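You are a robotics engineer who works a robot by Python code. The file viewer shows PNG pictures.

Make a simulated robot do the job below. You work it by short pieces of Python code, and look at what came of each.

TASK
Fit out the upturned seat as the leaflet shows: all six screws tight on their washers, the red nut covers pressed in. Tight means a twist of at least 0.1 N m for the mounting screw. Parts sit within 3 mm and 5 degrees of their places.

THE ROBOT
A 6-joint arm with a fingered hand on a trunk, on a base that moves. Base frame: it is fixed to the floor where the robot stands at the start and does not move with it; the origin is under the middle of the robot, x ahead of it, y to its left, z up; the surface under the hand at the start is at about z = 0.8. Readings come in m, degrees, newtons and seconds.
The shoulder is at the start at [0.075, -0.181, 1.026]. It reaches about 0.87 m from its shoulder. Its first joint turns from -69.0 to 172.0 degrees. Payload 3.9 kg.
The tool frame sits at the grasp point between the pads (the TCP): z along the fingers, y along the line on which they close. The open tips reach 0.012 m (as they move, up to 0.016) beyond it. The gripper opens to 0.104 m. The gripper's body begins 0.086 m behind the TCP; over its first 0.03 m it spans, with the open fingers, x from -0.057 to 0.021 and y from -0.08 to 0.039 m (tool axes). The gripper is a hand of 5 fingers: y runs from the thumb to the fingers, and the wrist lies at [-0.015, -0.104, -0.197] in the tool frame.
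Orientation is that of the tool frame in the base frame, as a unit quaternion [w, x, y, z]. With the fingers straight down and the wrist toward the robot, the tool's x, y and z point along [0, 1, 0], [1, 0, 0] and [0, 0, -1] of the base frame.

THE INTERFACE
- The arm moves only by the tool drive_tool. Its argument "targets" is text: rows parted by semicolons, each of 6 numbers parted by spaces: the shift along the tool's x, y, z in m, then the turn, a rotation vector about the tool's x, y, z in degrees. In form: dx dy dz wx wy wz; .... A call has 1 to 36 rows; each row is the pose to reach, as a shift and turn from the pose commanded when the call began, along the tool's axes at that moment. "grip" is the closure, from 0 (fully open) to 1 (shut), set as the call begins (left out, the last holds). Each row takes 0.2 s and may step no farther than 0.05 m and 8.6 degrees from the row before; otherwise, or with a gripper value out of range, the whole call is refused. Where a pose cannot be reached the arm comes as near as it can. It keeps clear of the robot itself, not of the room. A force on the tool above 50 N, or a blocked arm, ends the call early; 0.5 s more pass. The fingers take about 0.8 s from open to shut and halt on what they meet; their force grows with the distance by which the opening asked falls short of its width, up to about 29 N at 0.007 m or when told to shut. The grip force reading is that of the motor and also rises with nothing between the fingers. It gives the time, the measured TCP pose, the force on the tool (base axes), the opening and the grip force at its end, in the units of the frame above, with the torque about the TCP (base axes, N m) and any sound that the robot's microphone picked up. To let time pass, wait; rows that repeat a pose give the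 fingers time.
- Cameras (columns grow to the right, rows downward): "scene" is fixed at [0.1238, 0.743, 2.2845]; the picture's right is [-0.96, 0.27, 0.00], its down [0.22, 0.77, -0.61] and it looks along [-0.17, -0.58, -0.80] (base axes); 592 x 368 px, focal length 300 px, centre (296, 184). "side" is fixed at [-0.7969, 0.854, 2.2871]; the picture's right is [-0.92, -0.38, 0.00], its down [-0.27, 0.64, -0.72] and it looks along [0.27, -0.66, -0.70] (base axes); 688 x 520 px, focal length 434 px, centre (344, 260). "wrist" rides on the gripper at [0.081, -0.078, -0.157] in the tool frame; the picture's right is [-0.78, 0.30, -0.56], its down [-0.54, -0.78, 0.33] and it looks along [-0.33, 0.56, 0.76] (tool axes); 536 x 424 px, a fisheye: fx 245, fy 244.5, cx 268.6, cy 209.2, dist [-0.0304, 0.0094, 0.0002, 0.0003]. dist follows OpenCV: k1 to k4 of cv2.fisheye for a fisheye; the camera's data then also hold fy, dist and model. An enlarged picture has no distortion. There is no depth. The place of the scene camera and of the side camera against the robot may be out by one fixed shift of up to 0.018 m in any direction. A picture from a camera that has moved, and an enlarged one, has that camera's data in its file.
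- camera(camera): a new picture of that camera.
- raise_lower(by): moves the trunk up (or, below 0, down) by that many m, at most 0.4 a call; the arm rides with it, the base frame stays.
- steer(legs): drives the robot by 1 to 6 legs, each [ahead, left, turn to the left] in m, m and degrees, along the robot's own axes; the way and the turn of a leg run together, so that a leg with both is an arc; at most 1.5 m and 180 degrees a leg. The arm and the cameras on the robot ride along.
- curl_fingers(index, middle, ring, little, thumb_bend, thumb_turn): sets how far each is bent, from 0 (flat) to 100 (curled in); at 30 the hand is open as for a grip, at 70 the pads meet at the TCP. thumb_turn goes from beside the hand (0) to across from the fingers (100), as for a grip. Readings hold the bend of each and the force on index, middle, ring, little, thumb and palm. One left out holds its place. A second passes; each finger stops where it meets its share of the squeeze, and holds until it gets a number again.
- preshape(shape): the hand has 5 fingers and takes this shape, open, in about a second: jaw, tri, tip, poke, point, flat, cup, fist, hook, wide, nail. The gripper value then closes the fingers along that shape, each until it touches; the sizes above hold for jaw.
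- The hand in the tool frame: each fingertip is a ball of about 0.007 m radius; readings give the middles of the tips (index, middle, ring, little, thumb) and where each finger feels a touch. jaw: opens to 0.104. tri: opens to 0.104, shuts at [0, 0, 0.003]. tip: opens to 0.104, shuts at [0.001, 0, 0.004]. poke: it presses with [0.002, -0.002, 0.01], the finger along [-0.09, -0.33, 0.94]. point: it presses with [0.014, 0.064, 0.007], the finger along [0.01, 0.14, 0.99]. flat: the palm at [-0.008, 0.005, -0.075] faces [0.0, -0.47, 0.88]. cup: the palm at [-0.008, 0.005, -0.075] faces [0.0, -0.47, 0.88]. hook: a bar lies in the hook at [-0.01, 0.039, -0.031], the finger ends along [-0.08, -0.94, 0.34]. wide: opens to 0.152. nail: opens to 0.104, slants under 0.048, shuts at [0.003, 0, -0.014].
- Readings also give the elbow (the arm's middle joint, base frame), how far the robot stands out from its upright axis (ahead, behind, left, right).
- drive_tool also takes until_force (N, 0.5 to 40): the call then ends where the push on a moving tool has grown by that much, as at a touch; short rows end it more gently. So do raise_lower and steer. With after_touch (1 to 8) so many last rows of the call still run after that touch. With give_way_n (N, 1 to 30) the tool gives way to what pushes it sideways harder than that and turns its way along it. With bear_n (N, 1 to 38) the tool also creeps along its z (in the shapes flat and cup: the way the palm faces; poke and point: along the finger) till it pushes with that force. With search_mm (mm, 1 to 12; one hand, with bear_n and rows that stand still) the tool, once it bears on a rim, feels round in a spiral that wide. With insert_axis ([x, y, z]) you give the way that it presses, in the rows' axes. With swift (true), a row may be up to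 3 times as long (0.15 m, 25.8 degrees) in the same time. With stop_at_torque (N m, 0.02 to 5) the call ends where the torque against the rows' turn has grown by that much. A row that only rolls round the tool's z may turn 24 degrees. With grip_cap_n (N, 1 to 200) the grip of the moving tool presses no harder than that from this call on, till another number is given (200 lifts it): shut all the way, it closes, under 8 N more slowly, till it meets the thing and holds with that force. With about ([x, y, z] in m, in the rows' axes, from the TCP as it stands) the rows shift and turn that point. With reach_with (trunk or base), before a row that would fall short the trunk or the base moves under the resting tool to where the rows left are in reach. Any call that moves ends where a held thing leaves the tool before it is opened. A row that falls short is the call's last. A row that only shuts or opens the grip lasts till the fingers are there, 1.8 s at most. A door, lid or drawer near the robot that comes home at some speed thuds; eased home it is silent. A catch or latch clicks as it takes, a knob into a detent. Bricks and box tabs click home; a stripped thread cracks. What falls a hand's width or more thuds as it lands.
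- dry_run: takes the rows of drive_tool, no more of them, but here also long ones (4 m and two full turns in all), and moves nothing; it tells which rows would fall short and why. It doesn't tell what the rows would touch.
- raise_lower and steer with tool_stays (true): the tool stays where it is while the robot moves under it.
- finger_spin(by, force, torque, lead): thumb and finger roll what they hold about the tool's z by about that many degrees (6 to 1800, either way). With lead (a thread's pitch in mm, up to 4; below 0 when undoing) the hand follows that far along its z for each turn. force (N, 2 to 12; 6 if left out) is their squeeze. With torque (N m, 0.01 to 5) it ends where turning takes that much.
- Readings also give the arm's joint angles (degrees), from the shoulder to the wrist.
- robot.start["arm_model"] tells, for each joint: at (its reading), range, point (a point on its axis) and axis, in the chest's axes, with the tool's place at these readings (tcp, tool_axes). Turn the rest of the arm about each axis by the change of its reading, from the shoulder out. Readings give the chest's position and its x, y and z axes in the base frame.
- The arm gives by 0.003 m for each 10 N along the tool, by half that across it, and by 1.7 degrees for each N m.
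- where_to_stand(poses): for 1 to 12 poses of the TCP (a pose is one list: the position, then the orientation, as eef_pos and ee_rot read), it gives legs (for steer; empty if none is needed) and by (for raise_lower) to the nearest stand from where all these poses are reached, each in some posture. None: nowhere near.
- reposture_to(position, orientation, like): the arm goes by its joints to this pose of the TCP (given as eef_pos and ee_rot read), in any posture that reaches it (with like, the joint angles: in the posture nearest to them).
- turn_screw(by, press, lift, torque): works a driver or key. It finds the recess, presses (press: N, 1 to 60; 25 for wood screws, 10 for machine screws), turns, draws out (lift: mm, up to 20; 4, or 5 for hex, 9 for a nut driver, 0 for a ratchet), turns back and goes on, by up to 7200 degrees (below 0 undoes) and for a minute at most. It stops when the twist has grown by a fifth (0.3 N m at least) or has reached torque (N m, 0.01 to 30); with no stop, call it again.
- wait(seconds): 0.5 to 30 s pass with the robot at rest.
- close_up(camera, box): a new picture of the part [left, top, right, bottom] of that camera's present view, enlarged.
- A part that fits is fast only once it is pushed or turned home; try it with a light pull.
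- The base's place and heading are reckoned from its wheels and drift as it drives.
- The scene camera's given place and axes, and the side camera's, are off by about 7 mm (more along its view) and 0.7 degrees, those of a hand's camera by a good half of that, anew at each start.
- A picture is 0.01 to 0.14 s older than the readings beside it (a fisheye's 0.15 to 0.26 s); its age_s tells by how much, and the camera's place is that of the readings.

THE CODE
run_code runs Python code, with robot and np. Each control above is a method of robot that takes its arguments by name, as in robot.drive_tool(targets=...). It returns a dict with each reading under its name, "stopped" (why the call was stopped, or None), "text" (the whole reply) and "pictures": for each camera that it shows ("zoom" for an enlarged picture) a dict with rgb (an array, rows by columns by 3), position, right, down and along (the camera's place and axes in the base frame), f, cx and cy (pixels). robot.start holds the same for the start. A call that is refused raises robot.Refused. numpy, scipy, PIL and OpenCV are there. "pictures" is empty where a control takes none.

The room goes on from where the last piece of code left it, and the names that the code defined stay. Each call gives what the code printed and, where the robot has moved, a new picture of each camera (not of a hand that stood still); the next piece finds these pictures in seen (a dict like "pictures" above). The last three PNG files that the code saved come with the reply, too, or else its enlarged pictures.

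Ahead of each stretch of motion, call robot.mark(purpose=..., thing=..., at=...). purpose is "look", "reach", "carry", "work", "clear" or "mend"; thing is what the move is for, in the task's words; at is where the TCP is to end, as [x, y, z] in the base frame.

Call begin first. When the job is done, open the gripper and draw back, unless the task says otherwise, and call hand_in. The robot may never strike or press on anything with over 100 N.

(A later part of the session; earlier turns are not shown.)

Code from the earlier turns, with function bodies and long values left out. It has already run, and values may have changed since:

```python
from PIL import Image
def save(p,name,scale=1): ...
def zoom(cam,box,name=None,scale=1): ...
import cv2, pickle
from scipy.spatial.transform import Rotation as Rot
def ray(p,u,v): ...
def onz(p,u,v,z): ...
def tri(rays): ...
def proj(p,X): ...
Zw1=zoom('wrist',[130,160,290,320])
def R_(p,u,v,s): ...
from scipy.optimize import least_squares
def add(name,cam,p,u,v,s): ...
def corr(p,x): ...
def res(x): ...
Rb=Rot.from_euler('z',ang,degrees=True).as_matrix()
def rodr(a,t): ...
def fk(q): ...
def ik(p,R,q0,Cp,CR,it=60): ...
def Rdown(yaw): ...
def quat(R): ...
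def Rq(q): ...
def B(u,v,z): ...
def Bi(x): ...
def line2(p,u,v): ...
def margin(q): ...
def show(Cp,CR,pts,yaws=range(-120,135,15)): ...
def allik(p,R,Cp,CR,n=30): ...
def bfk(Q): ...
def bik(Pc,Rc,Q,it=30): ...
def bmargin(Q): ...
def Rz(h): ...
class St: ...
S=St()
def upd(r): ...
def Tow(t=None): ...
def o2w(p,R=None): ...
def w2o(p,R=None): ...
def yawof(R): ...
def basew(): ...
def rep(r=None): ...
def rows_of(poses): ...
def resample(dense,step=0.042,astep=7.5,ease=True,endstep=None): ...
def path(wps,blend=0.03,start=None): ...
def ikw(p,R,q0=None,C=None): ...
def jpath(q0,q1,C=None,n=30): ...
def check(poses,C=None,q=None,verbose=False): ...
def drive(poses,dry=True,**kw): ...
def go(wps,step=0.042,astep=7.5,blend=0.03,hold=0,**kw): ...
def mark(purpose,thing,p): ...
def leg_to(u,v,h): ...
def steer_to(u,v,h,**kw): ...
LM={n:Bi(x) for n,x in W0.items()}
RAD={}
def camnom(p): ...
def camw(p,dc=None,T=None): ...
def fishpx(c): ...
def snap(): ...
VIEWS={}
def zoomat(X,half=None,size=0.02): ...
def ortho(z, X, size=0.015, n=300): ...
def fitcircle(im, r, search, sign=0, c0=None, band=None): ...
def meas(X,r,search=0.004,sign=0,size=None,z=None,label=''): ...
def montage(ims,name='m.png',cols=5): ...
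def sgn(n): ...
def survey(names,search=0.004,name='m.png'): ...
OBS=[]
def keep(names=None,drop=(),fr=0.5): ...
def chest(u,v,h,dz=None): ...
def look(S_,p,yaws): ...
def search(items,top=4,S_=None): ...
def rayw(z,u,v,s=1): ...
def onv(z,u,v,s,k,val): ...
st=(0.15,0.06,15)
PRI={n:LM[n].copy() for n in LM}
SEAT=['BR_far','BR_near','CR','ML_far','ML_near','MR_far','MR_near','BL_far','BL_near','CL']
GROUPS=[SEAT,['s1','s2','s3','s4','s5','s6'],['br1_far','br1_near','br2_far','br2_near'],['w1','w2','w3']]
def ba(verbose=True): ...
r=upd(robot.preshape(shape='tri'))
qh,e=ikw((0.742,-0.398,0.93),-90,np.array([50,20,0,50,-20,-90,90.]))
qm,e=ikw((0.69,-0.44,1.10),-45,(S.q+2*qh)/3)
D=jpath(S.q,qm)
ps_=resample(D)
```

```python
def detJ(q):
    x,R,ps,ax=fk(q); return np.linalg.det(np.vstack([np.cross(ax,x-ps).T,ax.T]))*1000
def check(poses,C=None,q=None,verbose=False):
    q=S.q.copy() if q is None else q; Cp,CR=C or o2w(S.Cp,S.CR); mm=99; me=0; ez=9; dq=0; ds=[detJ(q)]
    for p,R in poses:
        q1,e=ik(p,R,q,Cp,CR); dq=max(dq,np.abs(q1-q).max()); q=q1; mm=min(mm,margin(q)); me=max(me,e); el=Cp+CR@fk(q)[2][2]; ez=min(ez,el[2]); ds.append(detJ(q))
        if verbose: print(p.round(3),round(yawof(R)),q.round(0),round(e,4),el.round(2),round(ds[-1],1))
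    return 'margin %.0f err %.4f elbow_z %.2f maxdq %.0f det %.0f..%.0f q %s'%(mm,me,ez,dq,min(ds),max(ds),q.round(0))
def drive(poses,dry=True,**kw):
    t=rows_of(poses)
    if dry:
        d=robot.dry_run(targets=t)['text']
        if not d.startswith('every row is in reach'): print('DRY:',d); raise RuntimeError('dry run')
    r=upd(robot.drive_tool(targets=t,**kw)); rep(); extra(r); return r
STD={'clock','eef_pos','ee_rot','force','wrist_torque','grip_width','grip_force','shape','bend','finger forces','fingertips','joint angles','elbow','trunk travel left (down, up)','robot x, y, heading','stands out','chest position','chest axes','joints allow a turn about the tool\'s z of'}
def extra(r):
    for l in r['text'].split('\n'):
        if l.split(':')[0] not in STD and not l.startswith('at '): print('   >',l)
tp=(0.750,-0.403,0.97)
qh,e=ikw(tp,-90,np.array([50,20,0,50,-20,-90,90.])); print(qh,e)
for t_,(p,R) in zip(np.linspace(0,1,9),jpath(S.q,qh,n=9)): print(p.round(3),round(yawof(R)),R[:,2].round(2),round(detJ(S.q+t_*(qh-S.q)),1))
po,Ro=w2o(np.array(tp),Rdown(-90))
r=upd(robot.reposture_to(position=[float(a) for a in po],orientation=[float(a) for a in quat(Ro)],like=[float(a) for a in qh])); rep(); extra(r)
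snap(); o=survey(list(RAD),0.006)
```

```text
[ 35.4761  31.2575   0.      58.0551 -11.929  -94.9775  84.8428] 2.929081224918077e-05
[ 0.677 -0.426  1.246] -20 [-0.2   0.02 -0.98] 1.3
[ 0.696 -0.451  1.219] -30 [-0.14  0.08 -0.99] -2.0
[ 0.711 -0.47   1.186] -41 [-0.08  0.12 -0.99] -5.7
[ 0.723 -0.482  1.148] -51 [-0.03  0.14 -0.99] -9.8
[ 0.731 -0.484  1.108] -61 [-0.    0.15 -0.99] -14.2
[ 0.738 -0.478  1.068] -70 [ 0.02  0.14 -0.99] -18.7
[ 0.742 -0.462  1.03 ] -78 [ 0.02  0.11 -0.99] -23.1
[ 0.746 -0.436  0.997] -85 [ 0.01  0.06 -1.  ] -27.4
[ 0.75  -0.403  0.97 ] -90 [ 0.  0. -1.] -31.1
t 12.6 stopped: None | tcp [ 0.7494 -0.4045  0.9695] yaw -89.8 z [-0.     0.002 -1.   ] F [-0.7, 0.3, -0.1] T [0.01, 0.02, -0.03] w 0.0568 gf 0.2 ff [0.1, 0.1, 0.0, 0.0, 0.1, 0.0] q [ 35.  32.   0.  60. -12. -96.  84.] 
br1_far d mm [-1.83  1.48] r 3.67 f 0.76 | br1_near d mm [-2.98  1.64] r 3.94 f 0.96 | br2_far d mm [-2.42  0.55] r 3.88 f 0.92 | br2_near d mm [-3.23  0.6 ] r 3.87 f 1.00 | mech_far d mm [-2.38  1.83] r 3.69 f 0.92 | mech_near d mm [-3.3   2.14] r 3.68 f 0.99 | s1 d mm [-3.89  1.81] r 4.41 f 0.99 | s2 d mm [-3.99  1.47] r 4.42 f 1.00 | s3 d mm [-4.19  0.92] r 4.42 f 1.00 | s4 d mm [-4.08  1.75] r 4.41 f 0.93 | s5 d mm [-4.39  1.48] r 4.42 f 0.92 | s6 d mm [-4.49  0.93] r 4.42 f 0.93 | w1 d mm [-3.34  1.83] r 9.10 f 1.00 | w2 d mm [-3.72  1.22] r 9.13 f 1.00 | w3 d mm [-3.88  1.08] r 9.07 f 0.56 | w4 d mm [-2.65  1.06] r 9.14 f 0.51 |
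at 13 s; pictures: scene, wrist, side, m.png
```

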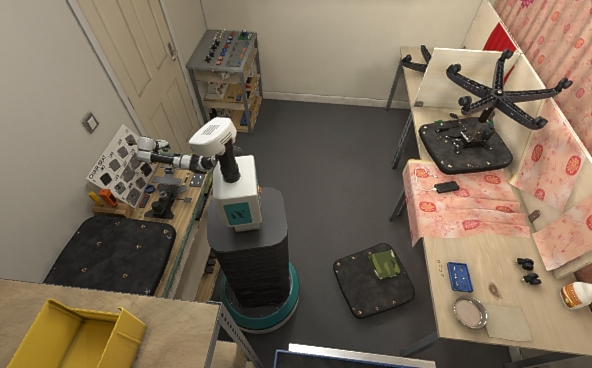

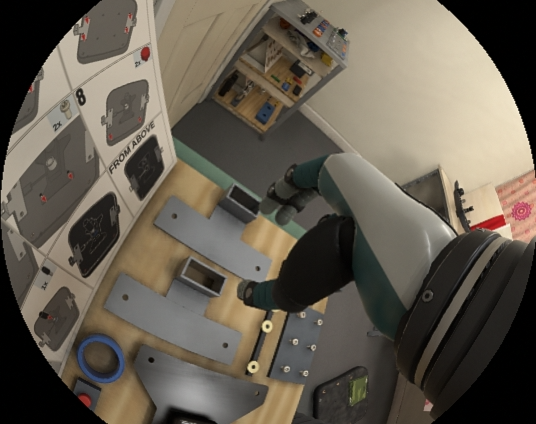

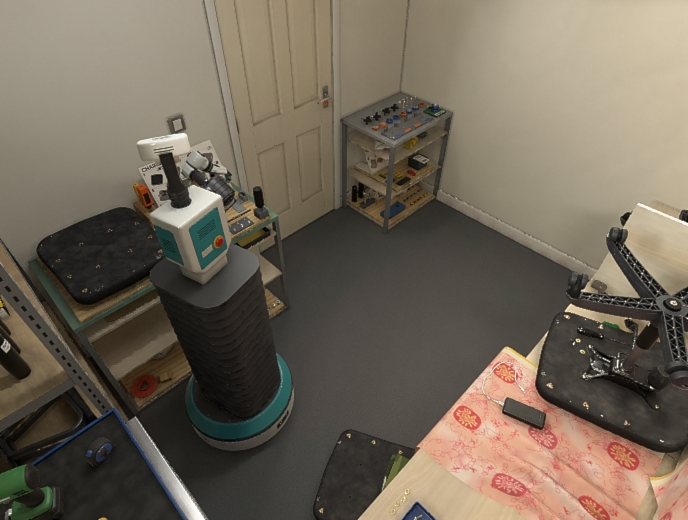

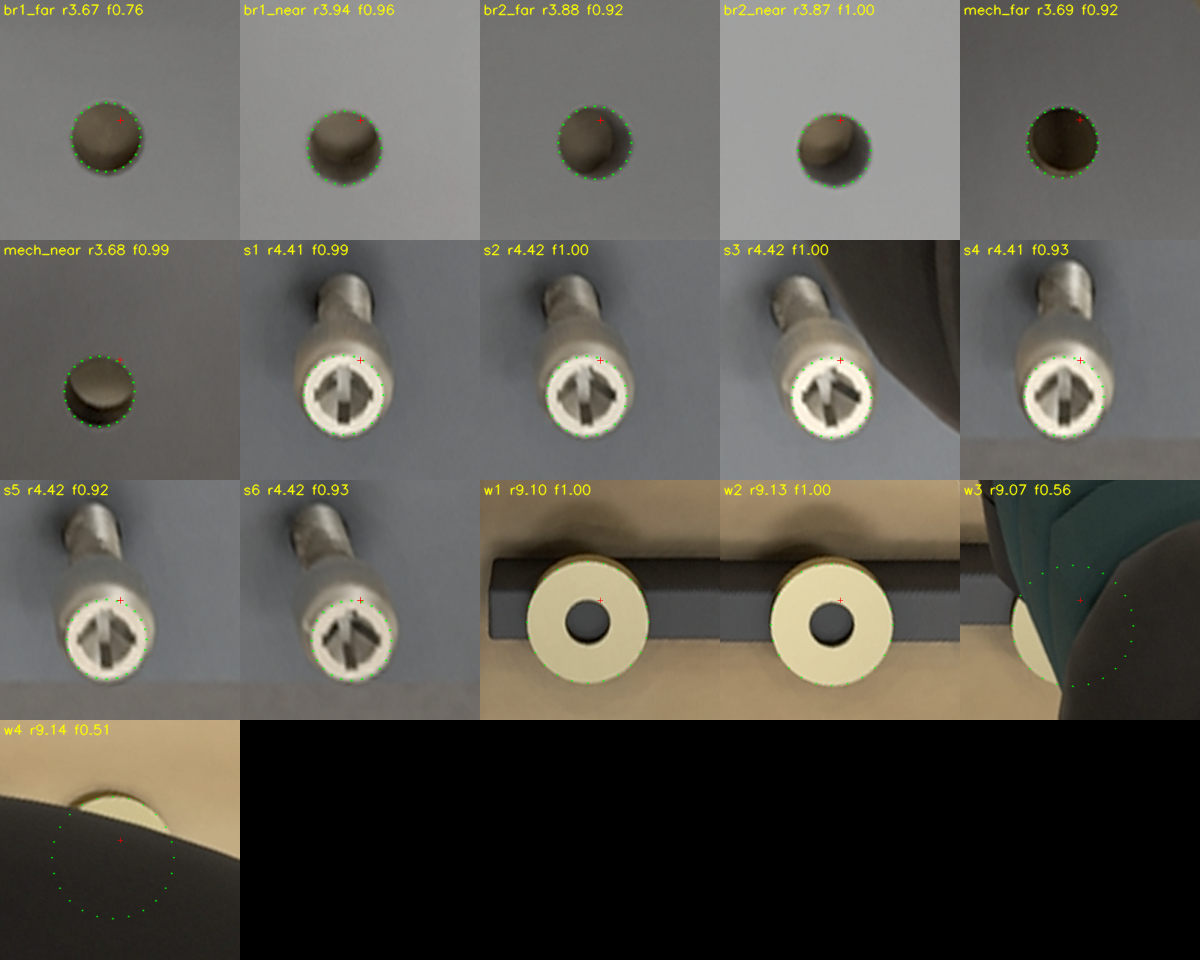

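```python
keep(drop=('w3','w4')); ba()
def oview(X,size,name='a.png',n=900,z=None,gamma=0.7,grid=0.01):
    z=z or zoomat(X,size=size*1.2); im=ortho(z,X,size,n); v=np.clip(255*(im/255.)**gamma,0,255).astype('uint8').copy(); k=2*size/n
    for a in np.arange(np.ceil((X[0]-size)/grid),(X[0]+size)/grid):
        y=int(round((n-1)/2-(a*grid-X[0])/k)); cv2.line(v,(0,y),(12,y),(0,255,255),1); cv2.putText(v,'%.3f'%(a*grid),(14,y+4),0,0.4,(0,255,255),1)
    for a in np.arange(np.ceil((X[1]-size)/grid),(X[1]+size)/grid):
        x=int(round((n-1)/2-(a*grid-X[1])/k)); cv2.line(v,(x,0),(x,12),(0,255,255),1); cv2.putText(v,'%.3f'%(a*grid),(x-18,24),0,0.4,(0,255,255),1)
    if name: Image.fromarray(v).save(name)
    S.ov=(np.array(X),k,n,z); return v
def ovp(x,y,ov=None):
    X,k,n,z=ov or S.ov; return np.array([X[0]-(y-(n-1)/2)*k,X[1]-(x-(n-1)/2)*k,X[2]])
oview((0.75,-0.40,0.855),0.045,'a.png'); ov1=S.ov
oview((0.75,-0.40,0.855),0.045,'b.png',z=dict(Zw1,stand=0)); ov2=S.ov
Zf1=zoom('wrist',[225,170,315,320],'c.png',1.5); Zf1['stand']=S.stand; print(S.r['fingertips'])
```

```text
dc [ 1.66  9.22  1.93 12.89  5.45 -5.66] sd [1.47 1.37 2.09 3.01 1.72 3.86] rms mm 0.15 T [ 1.6  0.7 -0.1  0.   0.2  1.6]
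 view 1 dv [-0.08  0.02  0.37  0.49 -0.21  0.21] rms 0.14 21
 view 2 dv [ 0.07 -0.   -0.05  0.26 -0.5  -0.2 ] rms 0.20 23
 view 3 dv [ 0.18 -0.04 -0.08 -1.37 -0.61 -0.14] rms 0.17 24
 view 4 dv [-0.2   0.08  0.05  0.68  0.8  -0.56] rms 0.12 17
 view 5 dv [ 0.02 -0.04 -0.21  0.18 -0.24  0.67] rms 0.08 14
  BL_far [0.8459 0.4246 0.8948] [4.3 2.1 2.6]
  BL_near [0.7052 0.4222 0.8948] [4.3 1.8 2.6]
  BR_far [0.849  0.0434 0.8948] [2.5 1.7 2.6]
  BR_near [0.7079 0.0422 0.8948] [2.5 1.1 2.6]
  CL [0.575  0.4047 0.8948] [4.2 1.7 2.6]
  CR [0.5779 0.0556 0.8948] [2.6 1.  2.6]
  ML_far [0.8882 0.3042 0.8948] [3.8 2.  2.6]
  ML_near [0.6796 0.3067 0.8948] [3.7 1.4 2.6]
  MR_far [0.8892 0.1638 0.8948] [3.1 1.9 2.6]
  MR_near [0.681  0.1568 0.8948] [3.  1.2 2.6]
  br1_far [ 0.8194 -0.324   0.8214] [0.9 1.3 2.5]
  br1_near [ 0.6784 -0.3252  0.8214] [0.9 0.8 2.5]
  br2_far [ 0.8143 -0.4481  0.8215] [0.7 1.3 2.5]
  br2_near [ 0.6734 -0.4472  0.8214] [0.6 0.8 2.5]
  mech_far [ 0.7635 -0.2705  0.8335] [1.1 1.1 2.5]
  mech_near [ 0.6136 -0.2717  0.8332] [1.1 0.7 2.4]
  s1 [ 0.579  -0.319   0.8365] [0.9 0.7 2.4]
  s2 [ 0.5793 -0.3639  0.8366] [0.8 0.7 2.4]
  s3 [ 0.5796 -0.4088  0.8366] [0.7 0.6 2.4]
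  s4 [ 0.539  -0.3193  0.8365] [0.9 0.7 2.4]
  s5 [ 0.5393 -0.3642  0.8366] [0.8 0.7 2.4]
  s6 [ 0.5397 -0.4092  0.8366] [0.7 0.7 2.4]
  w1 [ 0.6288 -0.3086  0.826 ] [0.9 0.7 2.4]
  w2 [ 0.6293 -0.3724  0.8261] [0.7 0.7 2.4]
  w3 [ 0.627  -0.4059  0.826 ] [0.7 0.7 2.4]
  w4 [ 0.6212 -0.5036  0.8196] [0.7 0.8 3.2]
[[0.0099, 0.0359, 0.0049], [-0.0088, 0.0357, 0.005], [-0.0257, -0.0064, -0.0557], [-0.0362, -0.0077, -0.0607], [0.0002, -0.0363, 0.0029]]
at 13 s; pictures: a.png, b.png, c.png
```

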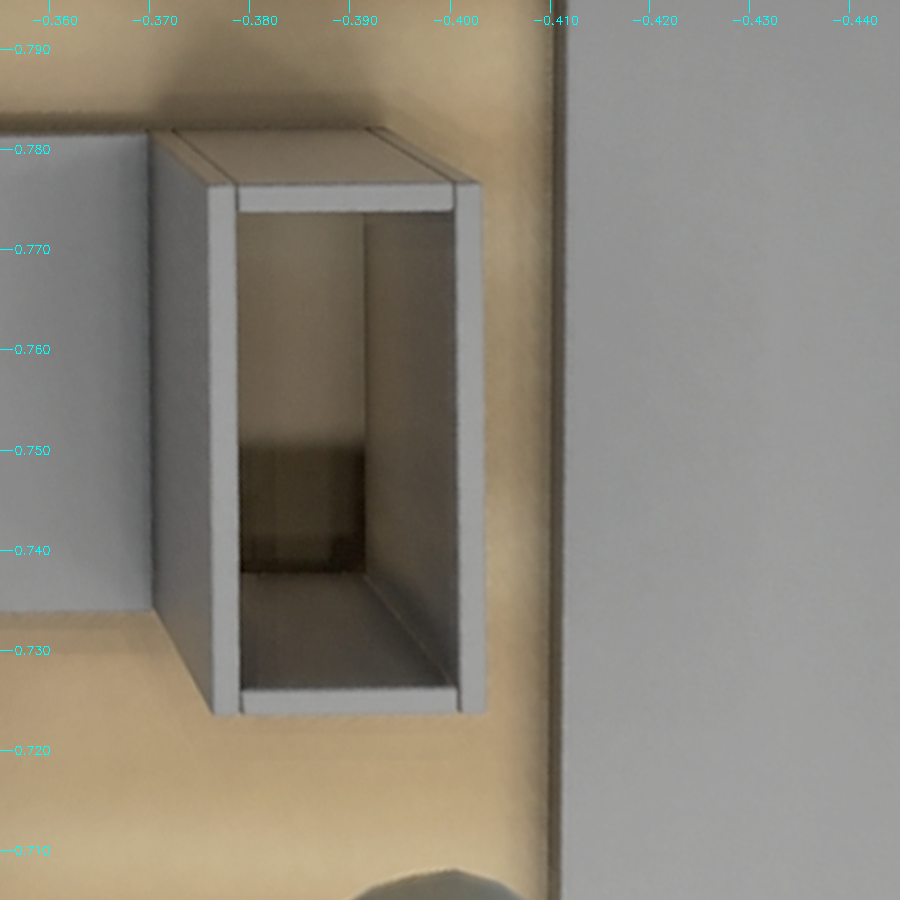

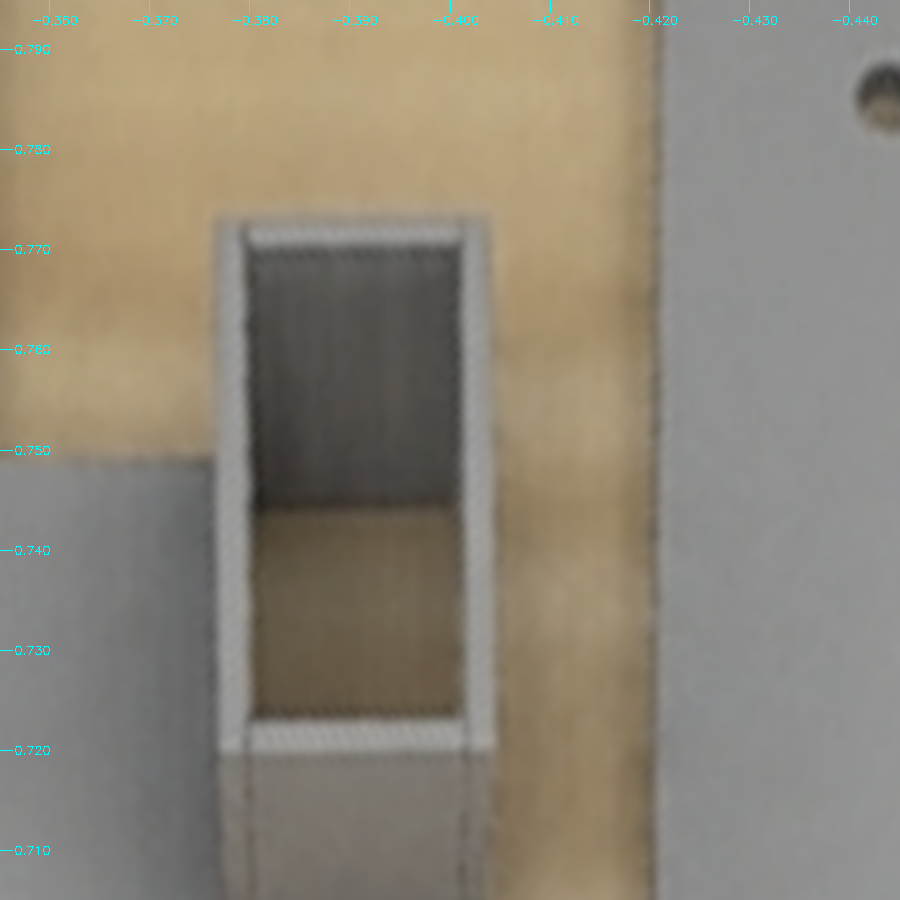

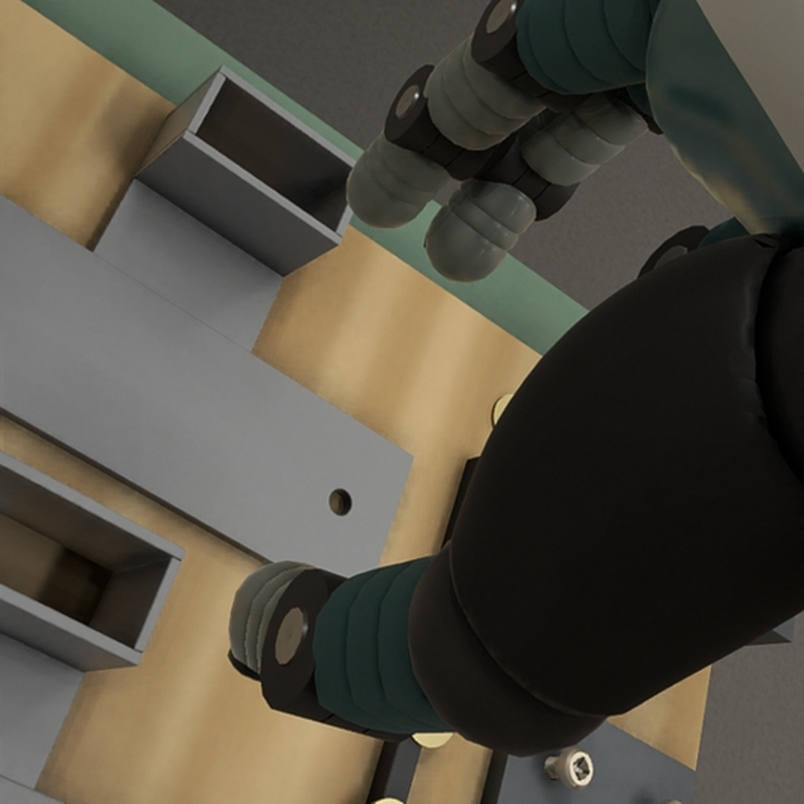

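```python
# nominal mount in tool frame, averaged
def tipcheck(z,name='a.png',s=2,tips=None):
    im=cv2.resize(z['rgb'],None,fx=s,fy=s,interpolation=cv2.INTER_CUBIC); im=np.clip(255*(im/255.)**0.6,0,255).astype('uint8')
    o,Rc=camnom(z)
    for dc,col in((np.zeros(6),(255,0,0)),(S.dc,(0,255,0))):
        o2=o+Rc@dc[:3]; R2=Rc@Rot.from_rotvec(dc[3:]).as_matrix()
        for i in (0,1,4):
            c=R2.T@(S.p+S.R@np.array(S.r['fingertips'][i])-o2); u=(z['cx']+z['f']*c[0]/c[2]+.5)*s-.5; v=(z['cy']+z['f']*c[1]/c[2]+.5)*s-.5
            cv2.circle(im,(int(u),int(v)),int(z['f']*0.007/c[2]*s),col,1,cv2.LINE_AA); cv2.drawMarker(im,(int(u),int(v)),col,cv2.MARKER_CROSS,6)
    Image.fromarray(im).save(name)
tipcheck(Zf1)
o,Rc=camnom(Zf1); print(S.R.T@(o-S.p), S.R.T@Rc, S.R.T@Rc@S.dc[:3])
```

```text
[ 0.0834 -0.0792 -0.1576] [[-0.7748 -0.5353 -0.3363]
 [ 0.2947 -0.7765  0.557 ]
 [-0.5593  0.3325  0.7594]] [-0.0069 -0.0056  0.0036]
at 13 s; pictures: a.png
```

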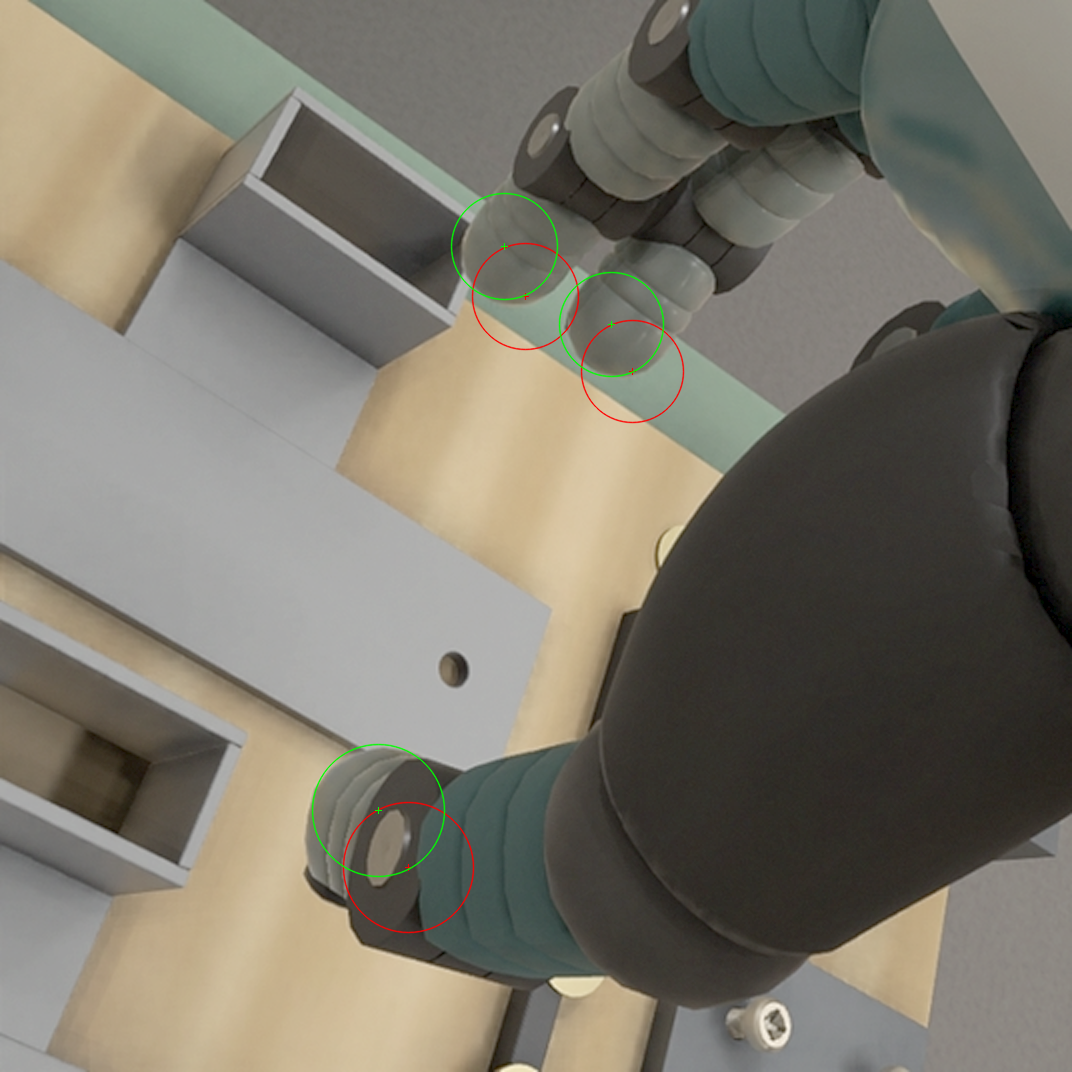

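```python
r=robot.camera(camera='wrist'); print(r.keys()); print(r['text'])
for p in (r['pictures']['wrist'],seen.get('wrist',S.pic),S.pic):
    o,Rc=camnom(p); print(o,S.R.T@(o-S.p))
print(S.r['text'])
r0=robot.start; o,Rc=camnom(r0['pictures']['wrist']); print(Rq(r0['ee_rot']).T@(o-r0['eef_pos']),Rq(r0['ee_rot']).T@Rc)
```

```text
dict_keys(['stopped', 'text', 'taken', 'pictures'])
taken
[ 0.6461 -0.6146  1.1273] [ 0.0834 -0.0792 -0.1576]
[ 0.6461 -0.6146  1.1273] [ 0.0834 -0.0792 -0.1576]
[ 0.6461 -0.6146  1.1273] [ 0.0834 -0.0792 -0.1576]
clock: 12.6
eef_pos: [0.5392, -0.6567, 0.9696]
ee_rot: [-0.001, 0.982, -0.19, 0.0]
force: [-0.7, 0.3, -0.1]
wrist_torque: [0.01, 0.02, -0.03]
grip_width: 0.0568
grip_force: 0.2
shape: tri
bend: [48.0, 48.0, 95.0, 96.0, 48.0, 100.0]
finger forces: [0.1, 0.1, 0.0, 0.0, 0.1, 0.0]
fingertips: [[0.0099, 0.0359, 0.0049], [-0.0088, 0.0357, 0.005], [-0.0257, -0.0064, -0.0557], [-0.0362, -0.0077, -0.0607], [0.0002, -0.0363, 0.0029]]
joint angles: [34.8, 31.6, 0.0, 60.0, -11.6, -96.3, 84.5]
elbow: [0.312, -0.3765, 1.1143]
trunk travel left (down, up): [-0.435, 0.023]
robot x, y, heading: [0.1601, -0.0, -7.2]
stands out: [0.526, 0.321, 0.284, 0.668]
chest position: [0.135, -0.004, 1.3304]
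chest axes: [[0.9923, -0.124, -0.0031], [0.124, 0.9923, 0.0037], [0.0026, -0.004, 1.0]]
[ 0.0785 -0.0773 -0.1557] [[-0.7747 -0.5362 -0.3352]
 [ 0.2969 -0.7764  0.5559]
 [-0.5583  0.3311  0.7607]]
at 13 s; pictures: none, as the robot has not moved
```

```python
RD={1:([0.2977,-0.5801,1.1639],[-0.002,0.707,0.707,0.0]),2:([0.2962,-0.5817,1.4537],[-0.002,0.706,0.708,0.0]),4:([0.4658,-0.6519,1.2419],[-0.082,0.907,0.408,-0.064]),5:([0.5392,-0.6567,0.9696],[-0.001,0.982,-0.19,0.0])}
for v,(p,q) in RD.items():
    o,Rc=camnom(VIEWS[v]); R=Rq(q); d=R.T@(o-p)-np.array([0.081,-0.078,-0.157]); print(v,(d*1000).round(1),'odo',(R@d*1000).round(1),np.degrees(Rot.from_matrix((R.T@Rc)@(S.R.T@camnom(VIEWS[5])[1]).T).as_rotvec()).round(2))
print(VIEWS[3]['position'], Rb.T@VIEWS[3]['position']-np.array([0.5828,-0.4282,1.4544]), Rdown(15.0)@np.array([0.081,-0.078,-0.157]))
```

```text
1 [-2.5  0.7  1.3] odo [ 0.7 -2.5 -1.3] [ 0.12  0.03 -0.08]
2 [-1.3  0.7  0.7] odo [ 0.7 -1.3 -0.7] [0.23 0.29 0.02]
4 [-1.2  1.3  0.2] odo [ 0.1 -1.7 -0.4] [ 0.21 -0.08 -0.07]
5 [ 2.4 -1.2 -0.6] odo [2.7 0.3 0.6] [0. 0. 0.]
[ 0.3136 -0.5265  1.611 ] [-0.0945  0.0579  0.1566] [-0.0963  0.0581  0.157 ]
at 13 s; pictures: none, as the robot has not moved
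```

```python
Mp=np.array([0.081,-0.078,-0.157]); MR=Rot.from_matrix(np.array([Rq(q).T@camnom(VIEWS[v])[1] for v,(p,q) in RD.items()])).mean().as_matrix()
def cray(z,u,v,s=1):
    c=np.array([((u+.5)/s-.5-z['cx'])/z['f'],((v+.5)/s-.5-z['cy'])/z['f'],1]); return c/np.linalg.norm(c)
TIPOBS=[(np.array(S.r['fingertips'][i]),cray(Zf1,*px,2)) for i,px in((0,(515,251)),(1,(616,325)),(4,(371,813)))]
S.sp,S.sr=0.0008,0.002
def ba(verbose=True):
    ns=sorted(set(o[0] for o in OBS)); vs=sorted(set(o[1] for o in OBS)); ss=sorted(set(VIEWS[v]['stand'] for v in vs))
    ni=np.array([ns.index(o[0]) for o in OBS]); vi=np.array([vs.index(o[1]) for o in OBS]); D=np.array([o[2] for o in OBS]); dist=np.array([o[3] for o in OBS])
    si=np.array([ss.index(VIEWS[v]['stand']) for v in vs]); On=np.array([camnom(VIEWS[v])[0] for v in vs]); Rn=np.array([camnom(VIEWS[v])[1] for v in vs])
    sig=0.00004+dist*0.00025; a,b,c=6,6+6*len(ss),6+6*len(ss)+6*len(vs); P0=np.array([PRI[n] for n in ns])
    gi=[[ns.index(n) for n in g if n in ns] for g in GROUPS]; TP=np.array([t[0] for t in TIPOBS]); TD=np.array([t[1] for t in TIPOBS])
    def f(x,parts=False):
        dc=x[:6]; T=x[a:b].reshape(-1,6); V=x[b:c].reshape(-1,6); X=x[c:].reshape(-1,3); Rd=Rot.from_rotvec(dc[3:]).as_matrix()
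        A=(Rot.from_rotvec(T[:,3:]).as_matrix()@Rb.T)[si]
        o=np.einsum('nij,nj->ni',A,On+Rn@dc[:3])+T[si,:3]+V[:,:3]; Rc=Rot.from_rotvec(V[:,3:]).as_matrix()@A@Rn@Rd
        e=np.cross(X[ni]-o[vi],np.einsum('nij,nj->ni',Rc[vi],D)); et=np.cross(TP-(Mp+MR@dc[:3]),TD@(MR@Rd).T)
        if parts: return e,V,et
        r=[(e/sig[:,None]).ravel(),(et/0.0007).ravel(),dc[:3]/0.005,dc[3:]/0.007,(V[:,:3]/S.sp).ravel(),(V[:,3:]/S.sr).ravel(),((X-P0)/0.03).ravel()]
        r+=[T[0]/1e-5,(np.diff(T,axis=0)[:,[0,1,5]]/np.array([0.01,0.01,0.02])).ravel(),(T[:,2]/0.0002),(T[:,3:5]/0.0003).ravel()]
        r+=[(X[g,2]-X[g,2].mean())/0.0001 for g in gi if len(g)>1]
        return np.concatenate(r)
    x0=np.r_[S.dc,np.concatenate([S.T[s] for s in ss]),np.concatenate([VIEWS[v].get('dv',np.zeros(6)) for v in vs]),np.concatenate([LM[n] for n in ns])]
    s=least_squares(f,x0,loss='soft_l1',f_scale=2,x_scale=0.001,max_nfev=20); x=s.x; S.dc=x[:6]
    for k,s_ in enumerate(ss): S.T[s_]=x[a+6*k:a+6*k+6]
    for k,v in enumerate(vs): VIEWS[v]['dv']=x[b+6*k:b+6*k+6]
    for k,n in enumerate(ns): LM[n]=x[c+3*k:c+3*k+3]
    e,V,et=f(x,True); cov=np.linalg.inv(s.jac.T@s.jac); sd=np.sqrt(np.diag(cov))
    print('dc',(S.dc*1000).round(2),'sd',(sd[:6]*1000).round(2),'rms mm %.2f'%(1000*np.sqrt((e**2).sum(1).mean())),'tips',(1000*np.linalg.norm(et,axis=1)).round(1),'T',(S.T[S.stand]*1000).round(1))
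    if verbose:
        for k,v in enumerate(vs): print(' view',v,'dv',(V[k]*1000).round(2),'rms %.2f'%(1000*np.sqrt((e[vi==k]**2).sum(1).mean())),(vi==k).sum())
        for k,n in enumerate(ns): print(' ',n,LM[n],(sd[c+3*k:c+3*k+3]*1000).round(1))
def camw(p):
    o,Rc=camnom(p); A,t=Tow(S.T[p['stand']]); d=VIEWS[p['view']].get('dv',np.zeros(6)) if 'view' in p else np.zeros(6)
    return A@(o+Rc@S.dc[:3])+t+d[:3], Rot.from_rotvec(d[3:]).as_matrix()@A@Rc@Rot.from_rotvec(S.dc[3:]).as_matrix()
def mount(): return Mp+MR@S.dc[:3], MR@Rot.from_rotvec(S.dc[3:]).as_matrix()
def toolw(p=None):
    o,Rc=camw(p or S.pic); mp,mR=mount(); R=Rc@mR.T; return o-R@mp,R
def fix():
    S.pw,S.Rw=toolw(); pr,Rr=o2w(S.p,S.R); S.off=S.pw-pr
    print('tool',S.pw,'yaw %.2f'%yawof(S.Rw),'z',S.Rw[:,2].round(4),'vs reading mm',(S.off*1000).round(1))
def rows_of(poses):
    return '; '.join('%.5f %.5f %.5f %.3f %.3f %.3f'%(*(S.Rw.T@(p-S.pw)),*np.degrees(Rot.from_matrix(S.Rw.T@R).as_rotvec())) for p,R in poses)
def fromread(): p,R=o2w(S.p,S.R); S.pw,S.Rw=p,R
def drive(poses,dry=True,**kw):
    t=rows_of(poses)
    if dry:
        d=robot.dry_run(targets=t)['text']
        if not d.startswith('every row is in reach'): print('DRY:',d); raise RuntimeError('dry run')
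    r=upd(robot.drive_tool(targets=t,**kw)); rep(); extra(r)
    if r['stopped'] or 'bear_n' in kw or 'out of reach' in r['text']: fromread()
    else: S.pw,S.Rw=poses[-1]
    return r
def go(wps,step=0.042,astep=7.5,blend=0.03,hold=0,ease=True,**kw):
    ps=resample(path(wps,blend,(S.pw,S.Rw)),step,astep,ease); ps+=[ps[-1]]*hold; return drive(ps,**kw)
def plan(wps,C=None,q=None,start=None,**kw): return check(resample(path(wps,0.03,start or (S.pw,S.Rw))),C,q,**kw)
def steer_to(u,v,h,**kw):
    r=upd(robot.steer(legs=[leg_to(u,v,h)],**kw)); S.T[S.stand+1]=S.T[S.stand].copy(); S.stand+=1; rep(); extra(r); print('base',basew()); fromread(); return r
ba(); fix()
```

```text
dc [ 0.18  8.15  3.82 10.7   4.86 -5.4 ] sd [0.57 0.79 1.6  3.07 1.87 4.05] rms mm 0.11 tips [1.5 0.2 1. ] T [ 1.6  1.2 -0.   0.   0.1  2. ]
 view 1 dv [-0.06  0.12  1.19  0.42 -0.29  0.09] rms 0.07 21
 view 2 dv [ 0.01 -0.09 -0.41  0.77 -1.83 -0.04] rms 0.15 23
 view 3 dv [ 0.78  0.12  0.26 -2.39 -0.77 -0.31] rms 0.13 24
 view 4 dv [-0.35 -0.51 -0.05  0.6  -0.02 -0.65] rms 0.10 17
 view 5 dv [-0.36  0.39 -0.69  1.25  0.05  0.45] rms 0.05 14
  BL_far [0.8466 0.4242 0.8929] [4.6 3.  1.8]
  BL_near [0.7061 0.4219 0.8929] [4.5 2.6 1.8]
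  BR_far [0.8497 0.0439 0.8929] [2.7 2.2 1.8]
  BR_near [0.7086 0.0428 0.8929] [2.7 1.7 1.8]
  CL [0.5762 0.405  0.8929] [4.4 2.4 1.8]
  CR [0.5787 0.0565 0.8929] [2.7 1.5 1.8]
  ML_far [0.8888 0.3039 0.8929] [4.1 2.8 1.8]
  ML_near [0.6805 0.3069 0.8929] [3.9 2.2 1.8]
  MR_far [0.8897 0.1639 0.8929] [3.4 2.6 1.8]
  MR_near [0.6819 0.1573 0.8929] [3.2 1.9 1.8]
  br1_far [ 0.82   -0.3232  0.819 ] [1.3 1.8 1.6]
  br1_near [ 0.6789 -0.3242  0.819 ] [1.2 1.2 1.6]
  br2_far [ 0.8148 -0.4473  0.819 ] [1.2 1.7 1.6]
  br2_near [ 0.6739 -0.4463  0.819 ] [1.1 1.2 1.6]
  mech_far [ 0.7641 -0.2696  0.8312] [1.4 1.6 1.6]
  mech_near [ 0.6142 -0.2707  0.831 ] [1.3 1.1 1.6]
  s1 [ 0.5795 -0.3179  0.8342] [1.2 1.  1.6]
  s2 [ 0.5798 -0.3629  0.8342] [1.1 1.  1.6]
  s3 [ 0.5801 -0.4078  0.8342] [1.  1.  1.6]
  s4 [ 0.5395 -0.3182  0.8342] [1.2 1.  1.6]
  s5 [ 0.5398 -0.3631  0.8342] [1.1 1.  1.6]
  s6 [ 0.5402 -0.4081  0.8342] [1.  0.9 1.6]
  w1 [ 0.6294 -0.3076  0.8237] [1.2 1.1 1.6]
  w2 [ 0.6298 -0.3715  0.8238] [1.1 1.1 1.6]
  w3 [ 0.6274 -0.4049  0.8237] [1.1 1.1 1.6]
  w4 [ 0.6216 -0.5027  0.8172] [1.2 1.1 2. ]
tool [ 0.7506 -0.4022  0.9696] yaw -89.75 z [-0.0016  0.0008 -1.    ] vs reading mm [1.9 1.5 0.1]
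at 13 s; pictures: none, as the robot has not moved
```

```python
def brk(n):
    a,b=LM[n+'_far'],LM[n+'_near']; d=a-b; th=np.degrees(np.arctan2(d[1],d[0])); return (a+b)/2,th
c,th=brk('br1'); g=c+Rz(th)@np.array([0,-0.0648,0]); g[2]=0.839; print(g,th)
wps=[(g+[0,0,0.05],th-90),(g,th-90)]; print(plan(wps))
mark('reach','first armrest bracket',g)
go(wps,step=0.035)
snap(); o=survey(['br1_far','br1_near','br2_far','br2_near','mech_far','mech_near','s1','s2','s4','w1'],0.003)
```

```text
[ 0.7499 -0.3885  0.839 ] 0.434158315630521
margin 22 err 0.0001 elbow_z 1.11 maxdq 8 det -31..-20 q [ 38.  25.   0.  31. -19. -72.  95.]
t 14.2 stopped: None | tcp [ 0.7478 -0.3876  0.8389] yaw -89.7 z [-0.007  0.003 -1.   ] F [-0.1, 0.2, 0.0] T [0.02, 0.02, 0.03] w 0.0568 gf 0.1 ff [0.0, 0.1, 0.0, 0.1, 0.1, 0.0] q [ 37.  25.   0.  34. -18. -74.  94.] 
br1_far d mm [2.37 0.05] r 3.71 f 0.76 | br1_near d mm [-0.19  1.51] r 3.71 f 0.44 | br2_far d mm [2.72 4.11] r 3.70 f 0.93 | br2_near d mm [0.34 2.31] r 3.79 f 0.49 | mech_far d mm [-1.41 -0.84] r 3.57 f 0.39 | mech_near d mm [ 2.97 -2.89] r 3.55 f 0.42 | s1 d mm [2.29 2.22] r 4.27 f 0.29 | s2 d mm [2.23 1.13] r 3.96 f 0.46 | s4 d mm [3.35 3.12] r 4.27 f 0.40 | w1 d mm [-2.9  -2.88] r 8.94 f 0.39 |
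at 14 s; pictures: scene, wrist, side, m.png
```

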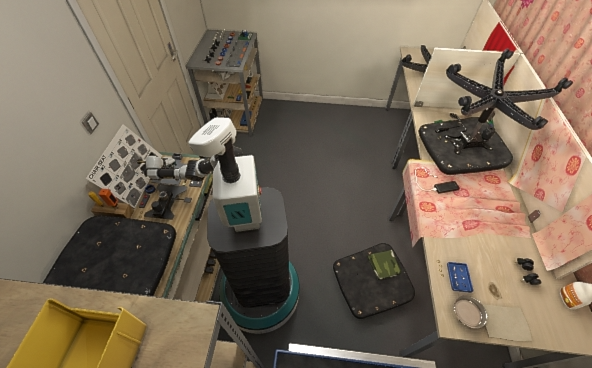

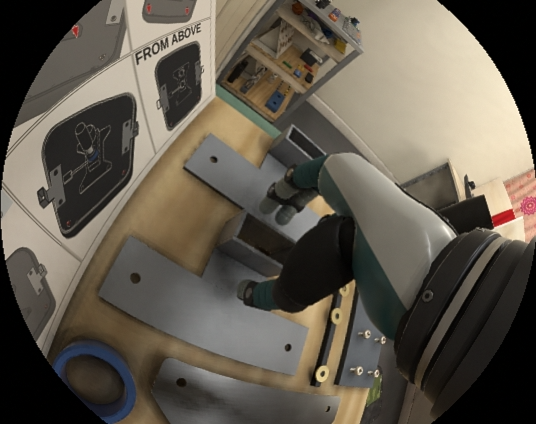

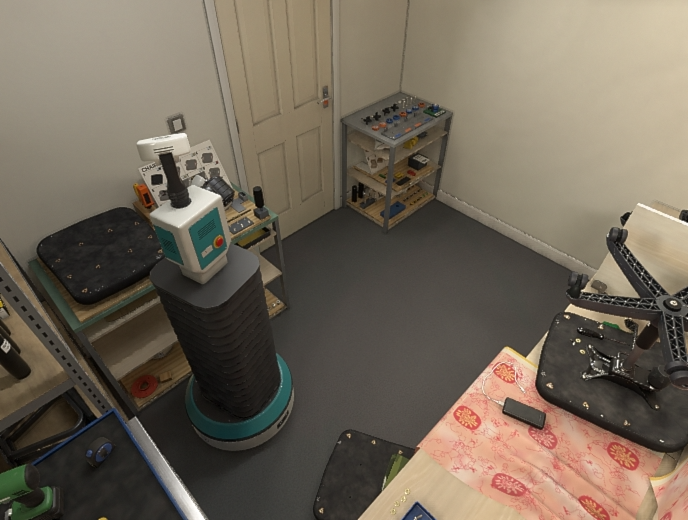

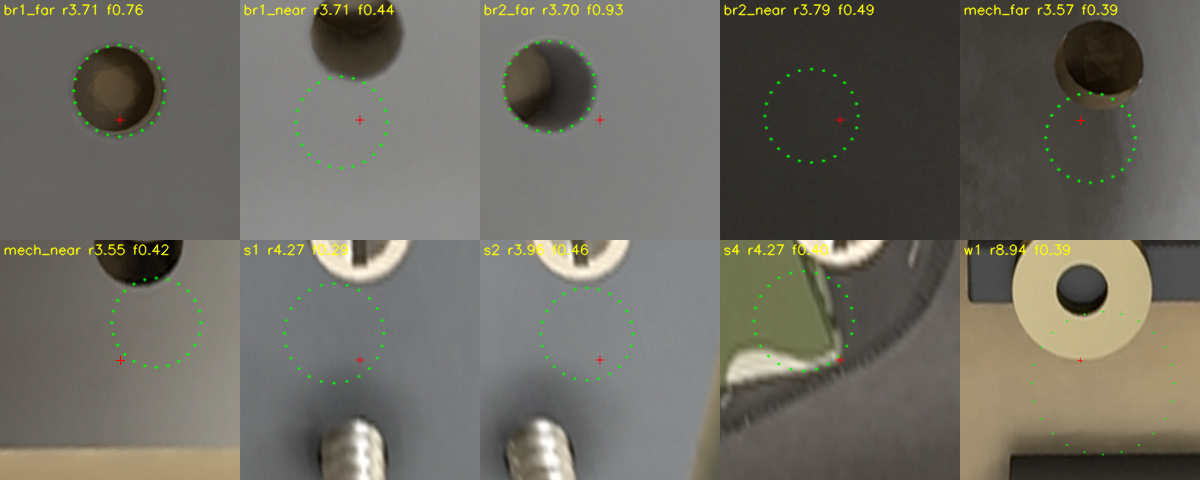

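```python
print(S.pic['position'],S.pic['age_s']); old=S.pic
snap(); print(S.pic['position'],S.pic['age_s'],np.abs(S.pic['rgb'].astype(int)-old['rgb']).mean()); o=survey(['br1_far','br1_near','br2_far','mech_far','mech_near','s1','s2','s4','w1','w2'],0.012)
```

```text
[ 0.6515 -0.6013  0.9951] 0.216
[ 0.6515 -0.6013  0.9951] 0.216 2.1796295644419414
br1_far d mm [2.37 0.05] r 3.71 f 0.72 | br1_near d mm [7.01 0.26] r 3.76 f 1.00 | br2_far d mm [2.72 4.12] r 3.70 f 0.99 | mech_far d mm [ 4.38 -1.53] r 3.54 f 0.92 | mech_near d mm [ 9.38 -1.47] r 3.52 f 0.71 | s1 d mm [11.1   0.05] r 4.20 f 0.85 | s2 d mm [11.17  1.63] r 4.19 f 0.89 | s4 d mm [12.46 -0.01] r 4.22 f 0.81 | w1 d mm [ 8.75 -0.26] r 8.70 f 1.00 | w2 d mm [8.84 1.77] r 8.69 f 0.97 |
at 14 s; pictures: m.png
```

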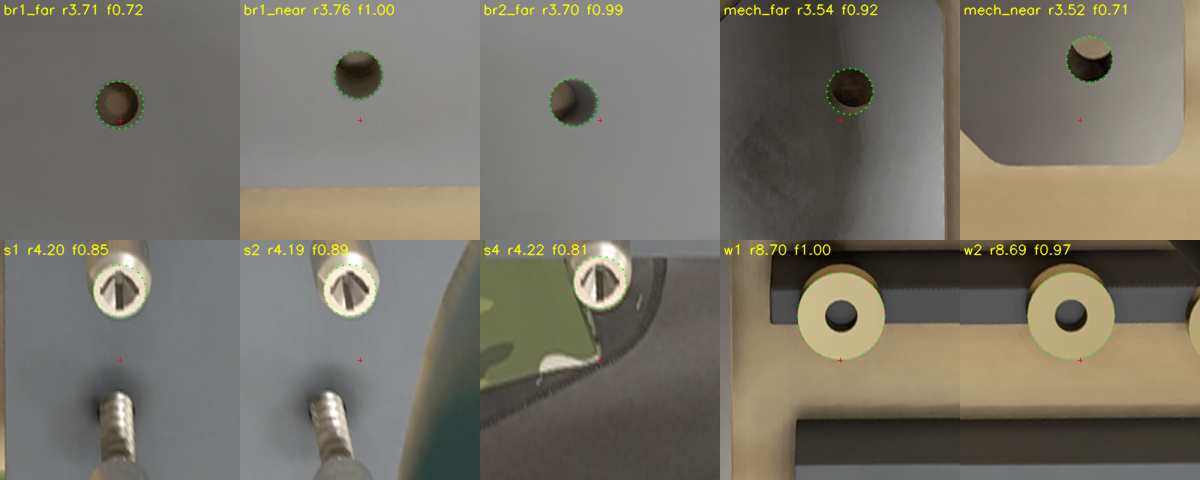

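```python
r=upd(robot.wait(seconds=0.5)); rep()
snap(); print(S.pic['position'],S.pic['age_s']); o=survey(['br1_far','br1_near','br2_far','mech_far','mech_near','s1','s2','s4','w1','w2'],0.012)
```

```text
t 14.7 stopped: None | tcp [ 0.7478 -0.3876  0.8392] yaw -89.7 z [-0.004  0.001 -1.   ] F [-0.4, -1.2, 0.5] T [-0.02, 0.02, -0.03] w 0.0568 gf 0.0 ff [0.0, 0.0, 0.1, 0.1, 0.0, 0.1] q [ 37.  25.   0.  34. -18. -74.  94.] 
[ 0.6514 -0.6012  0.9954] 0.226
br1_far d mm [ 2.46 -0.47] r 3.46 f 1.00 | br1_near d mm [ 3.64 -0.6 ] r 3.85 f 1.00 | br2_far d mm [2.47 0.27] r 3.78 f 0.96 | mech_far d mm [ 3.02 -1.12] r 3.62 f 0.86 | mech_near d mm [ 4.1  -0.95] r 3.61 f 0.68 | s1 d mm [ 4.69 -0.61] r 4.32 f 0.83 | s2 d mm [ 4.73 -0.23] r 4.31 f 0.90 | s4 d mm [ 4.94 -0.64] r 4.33 f 0.78 | w1 d mm [ 4.05 -0.7 ] r 8.93 f 1.00 | w2 d mm [ 4.07 -0.25] r 8.91 f 0.97 |
at 15 s; pictures: scene, wrist, side, m.png
```

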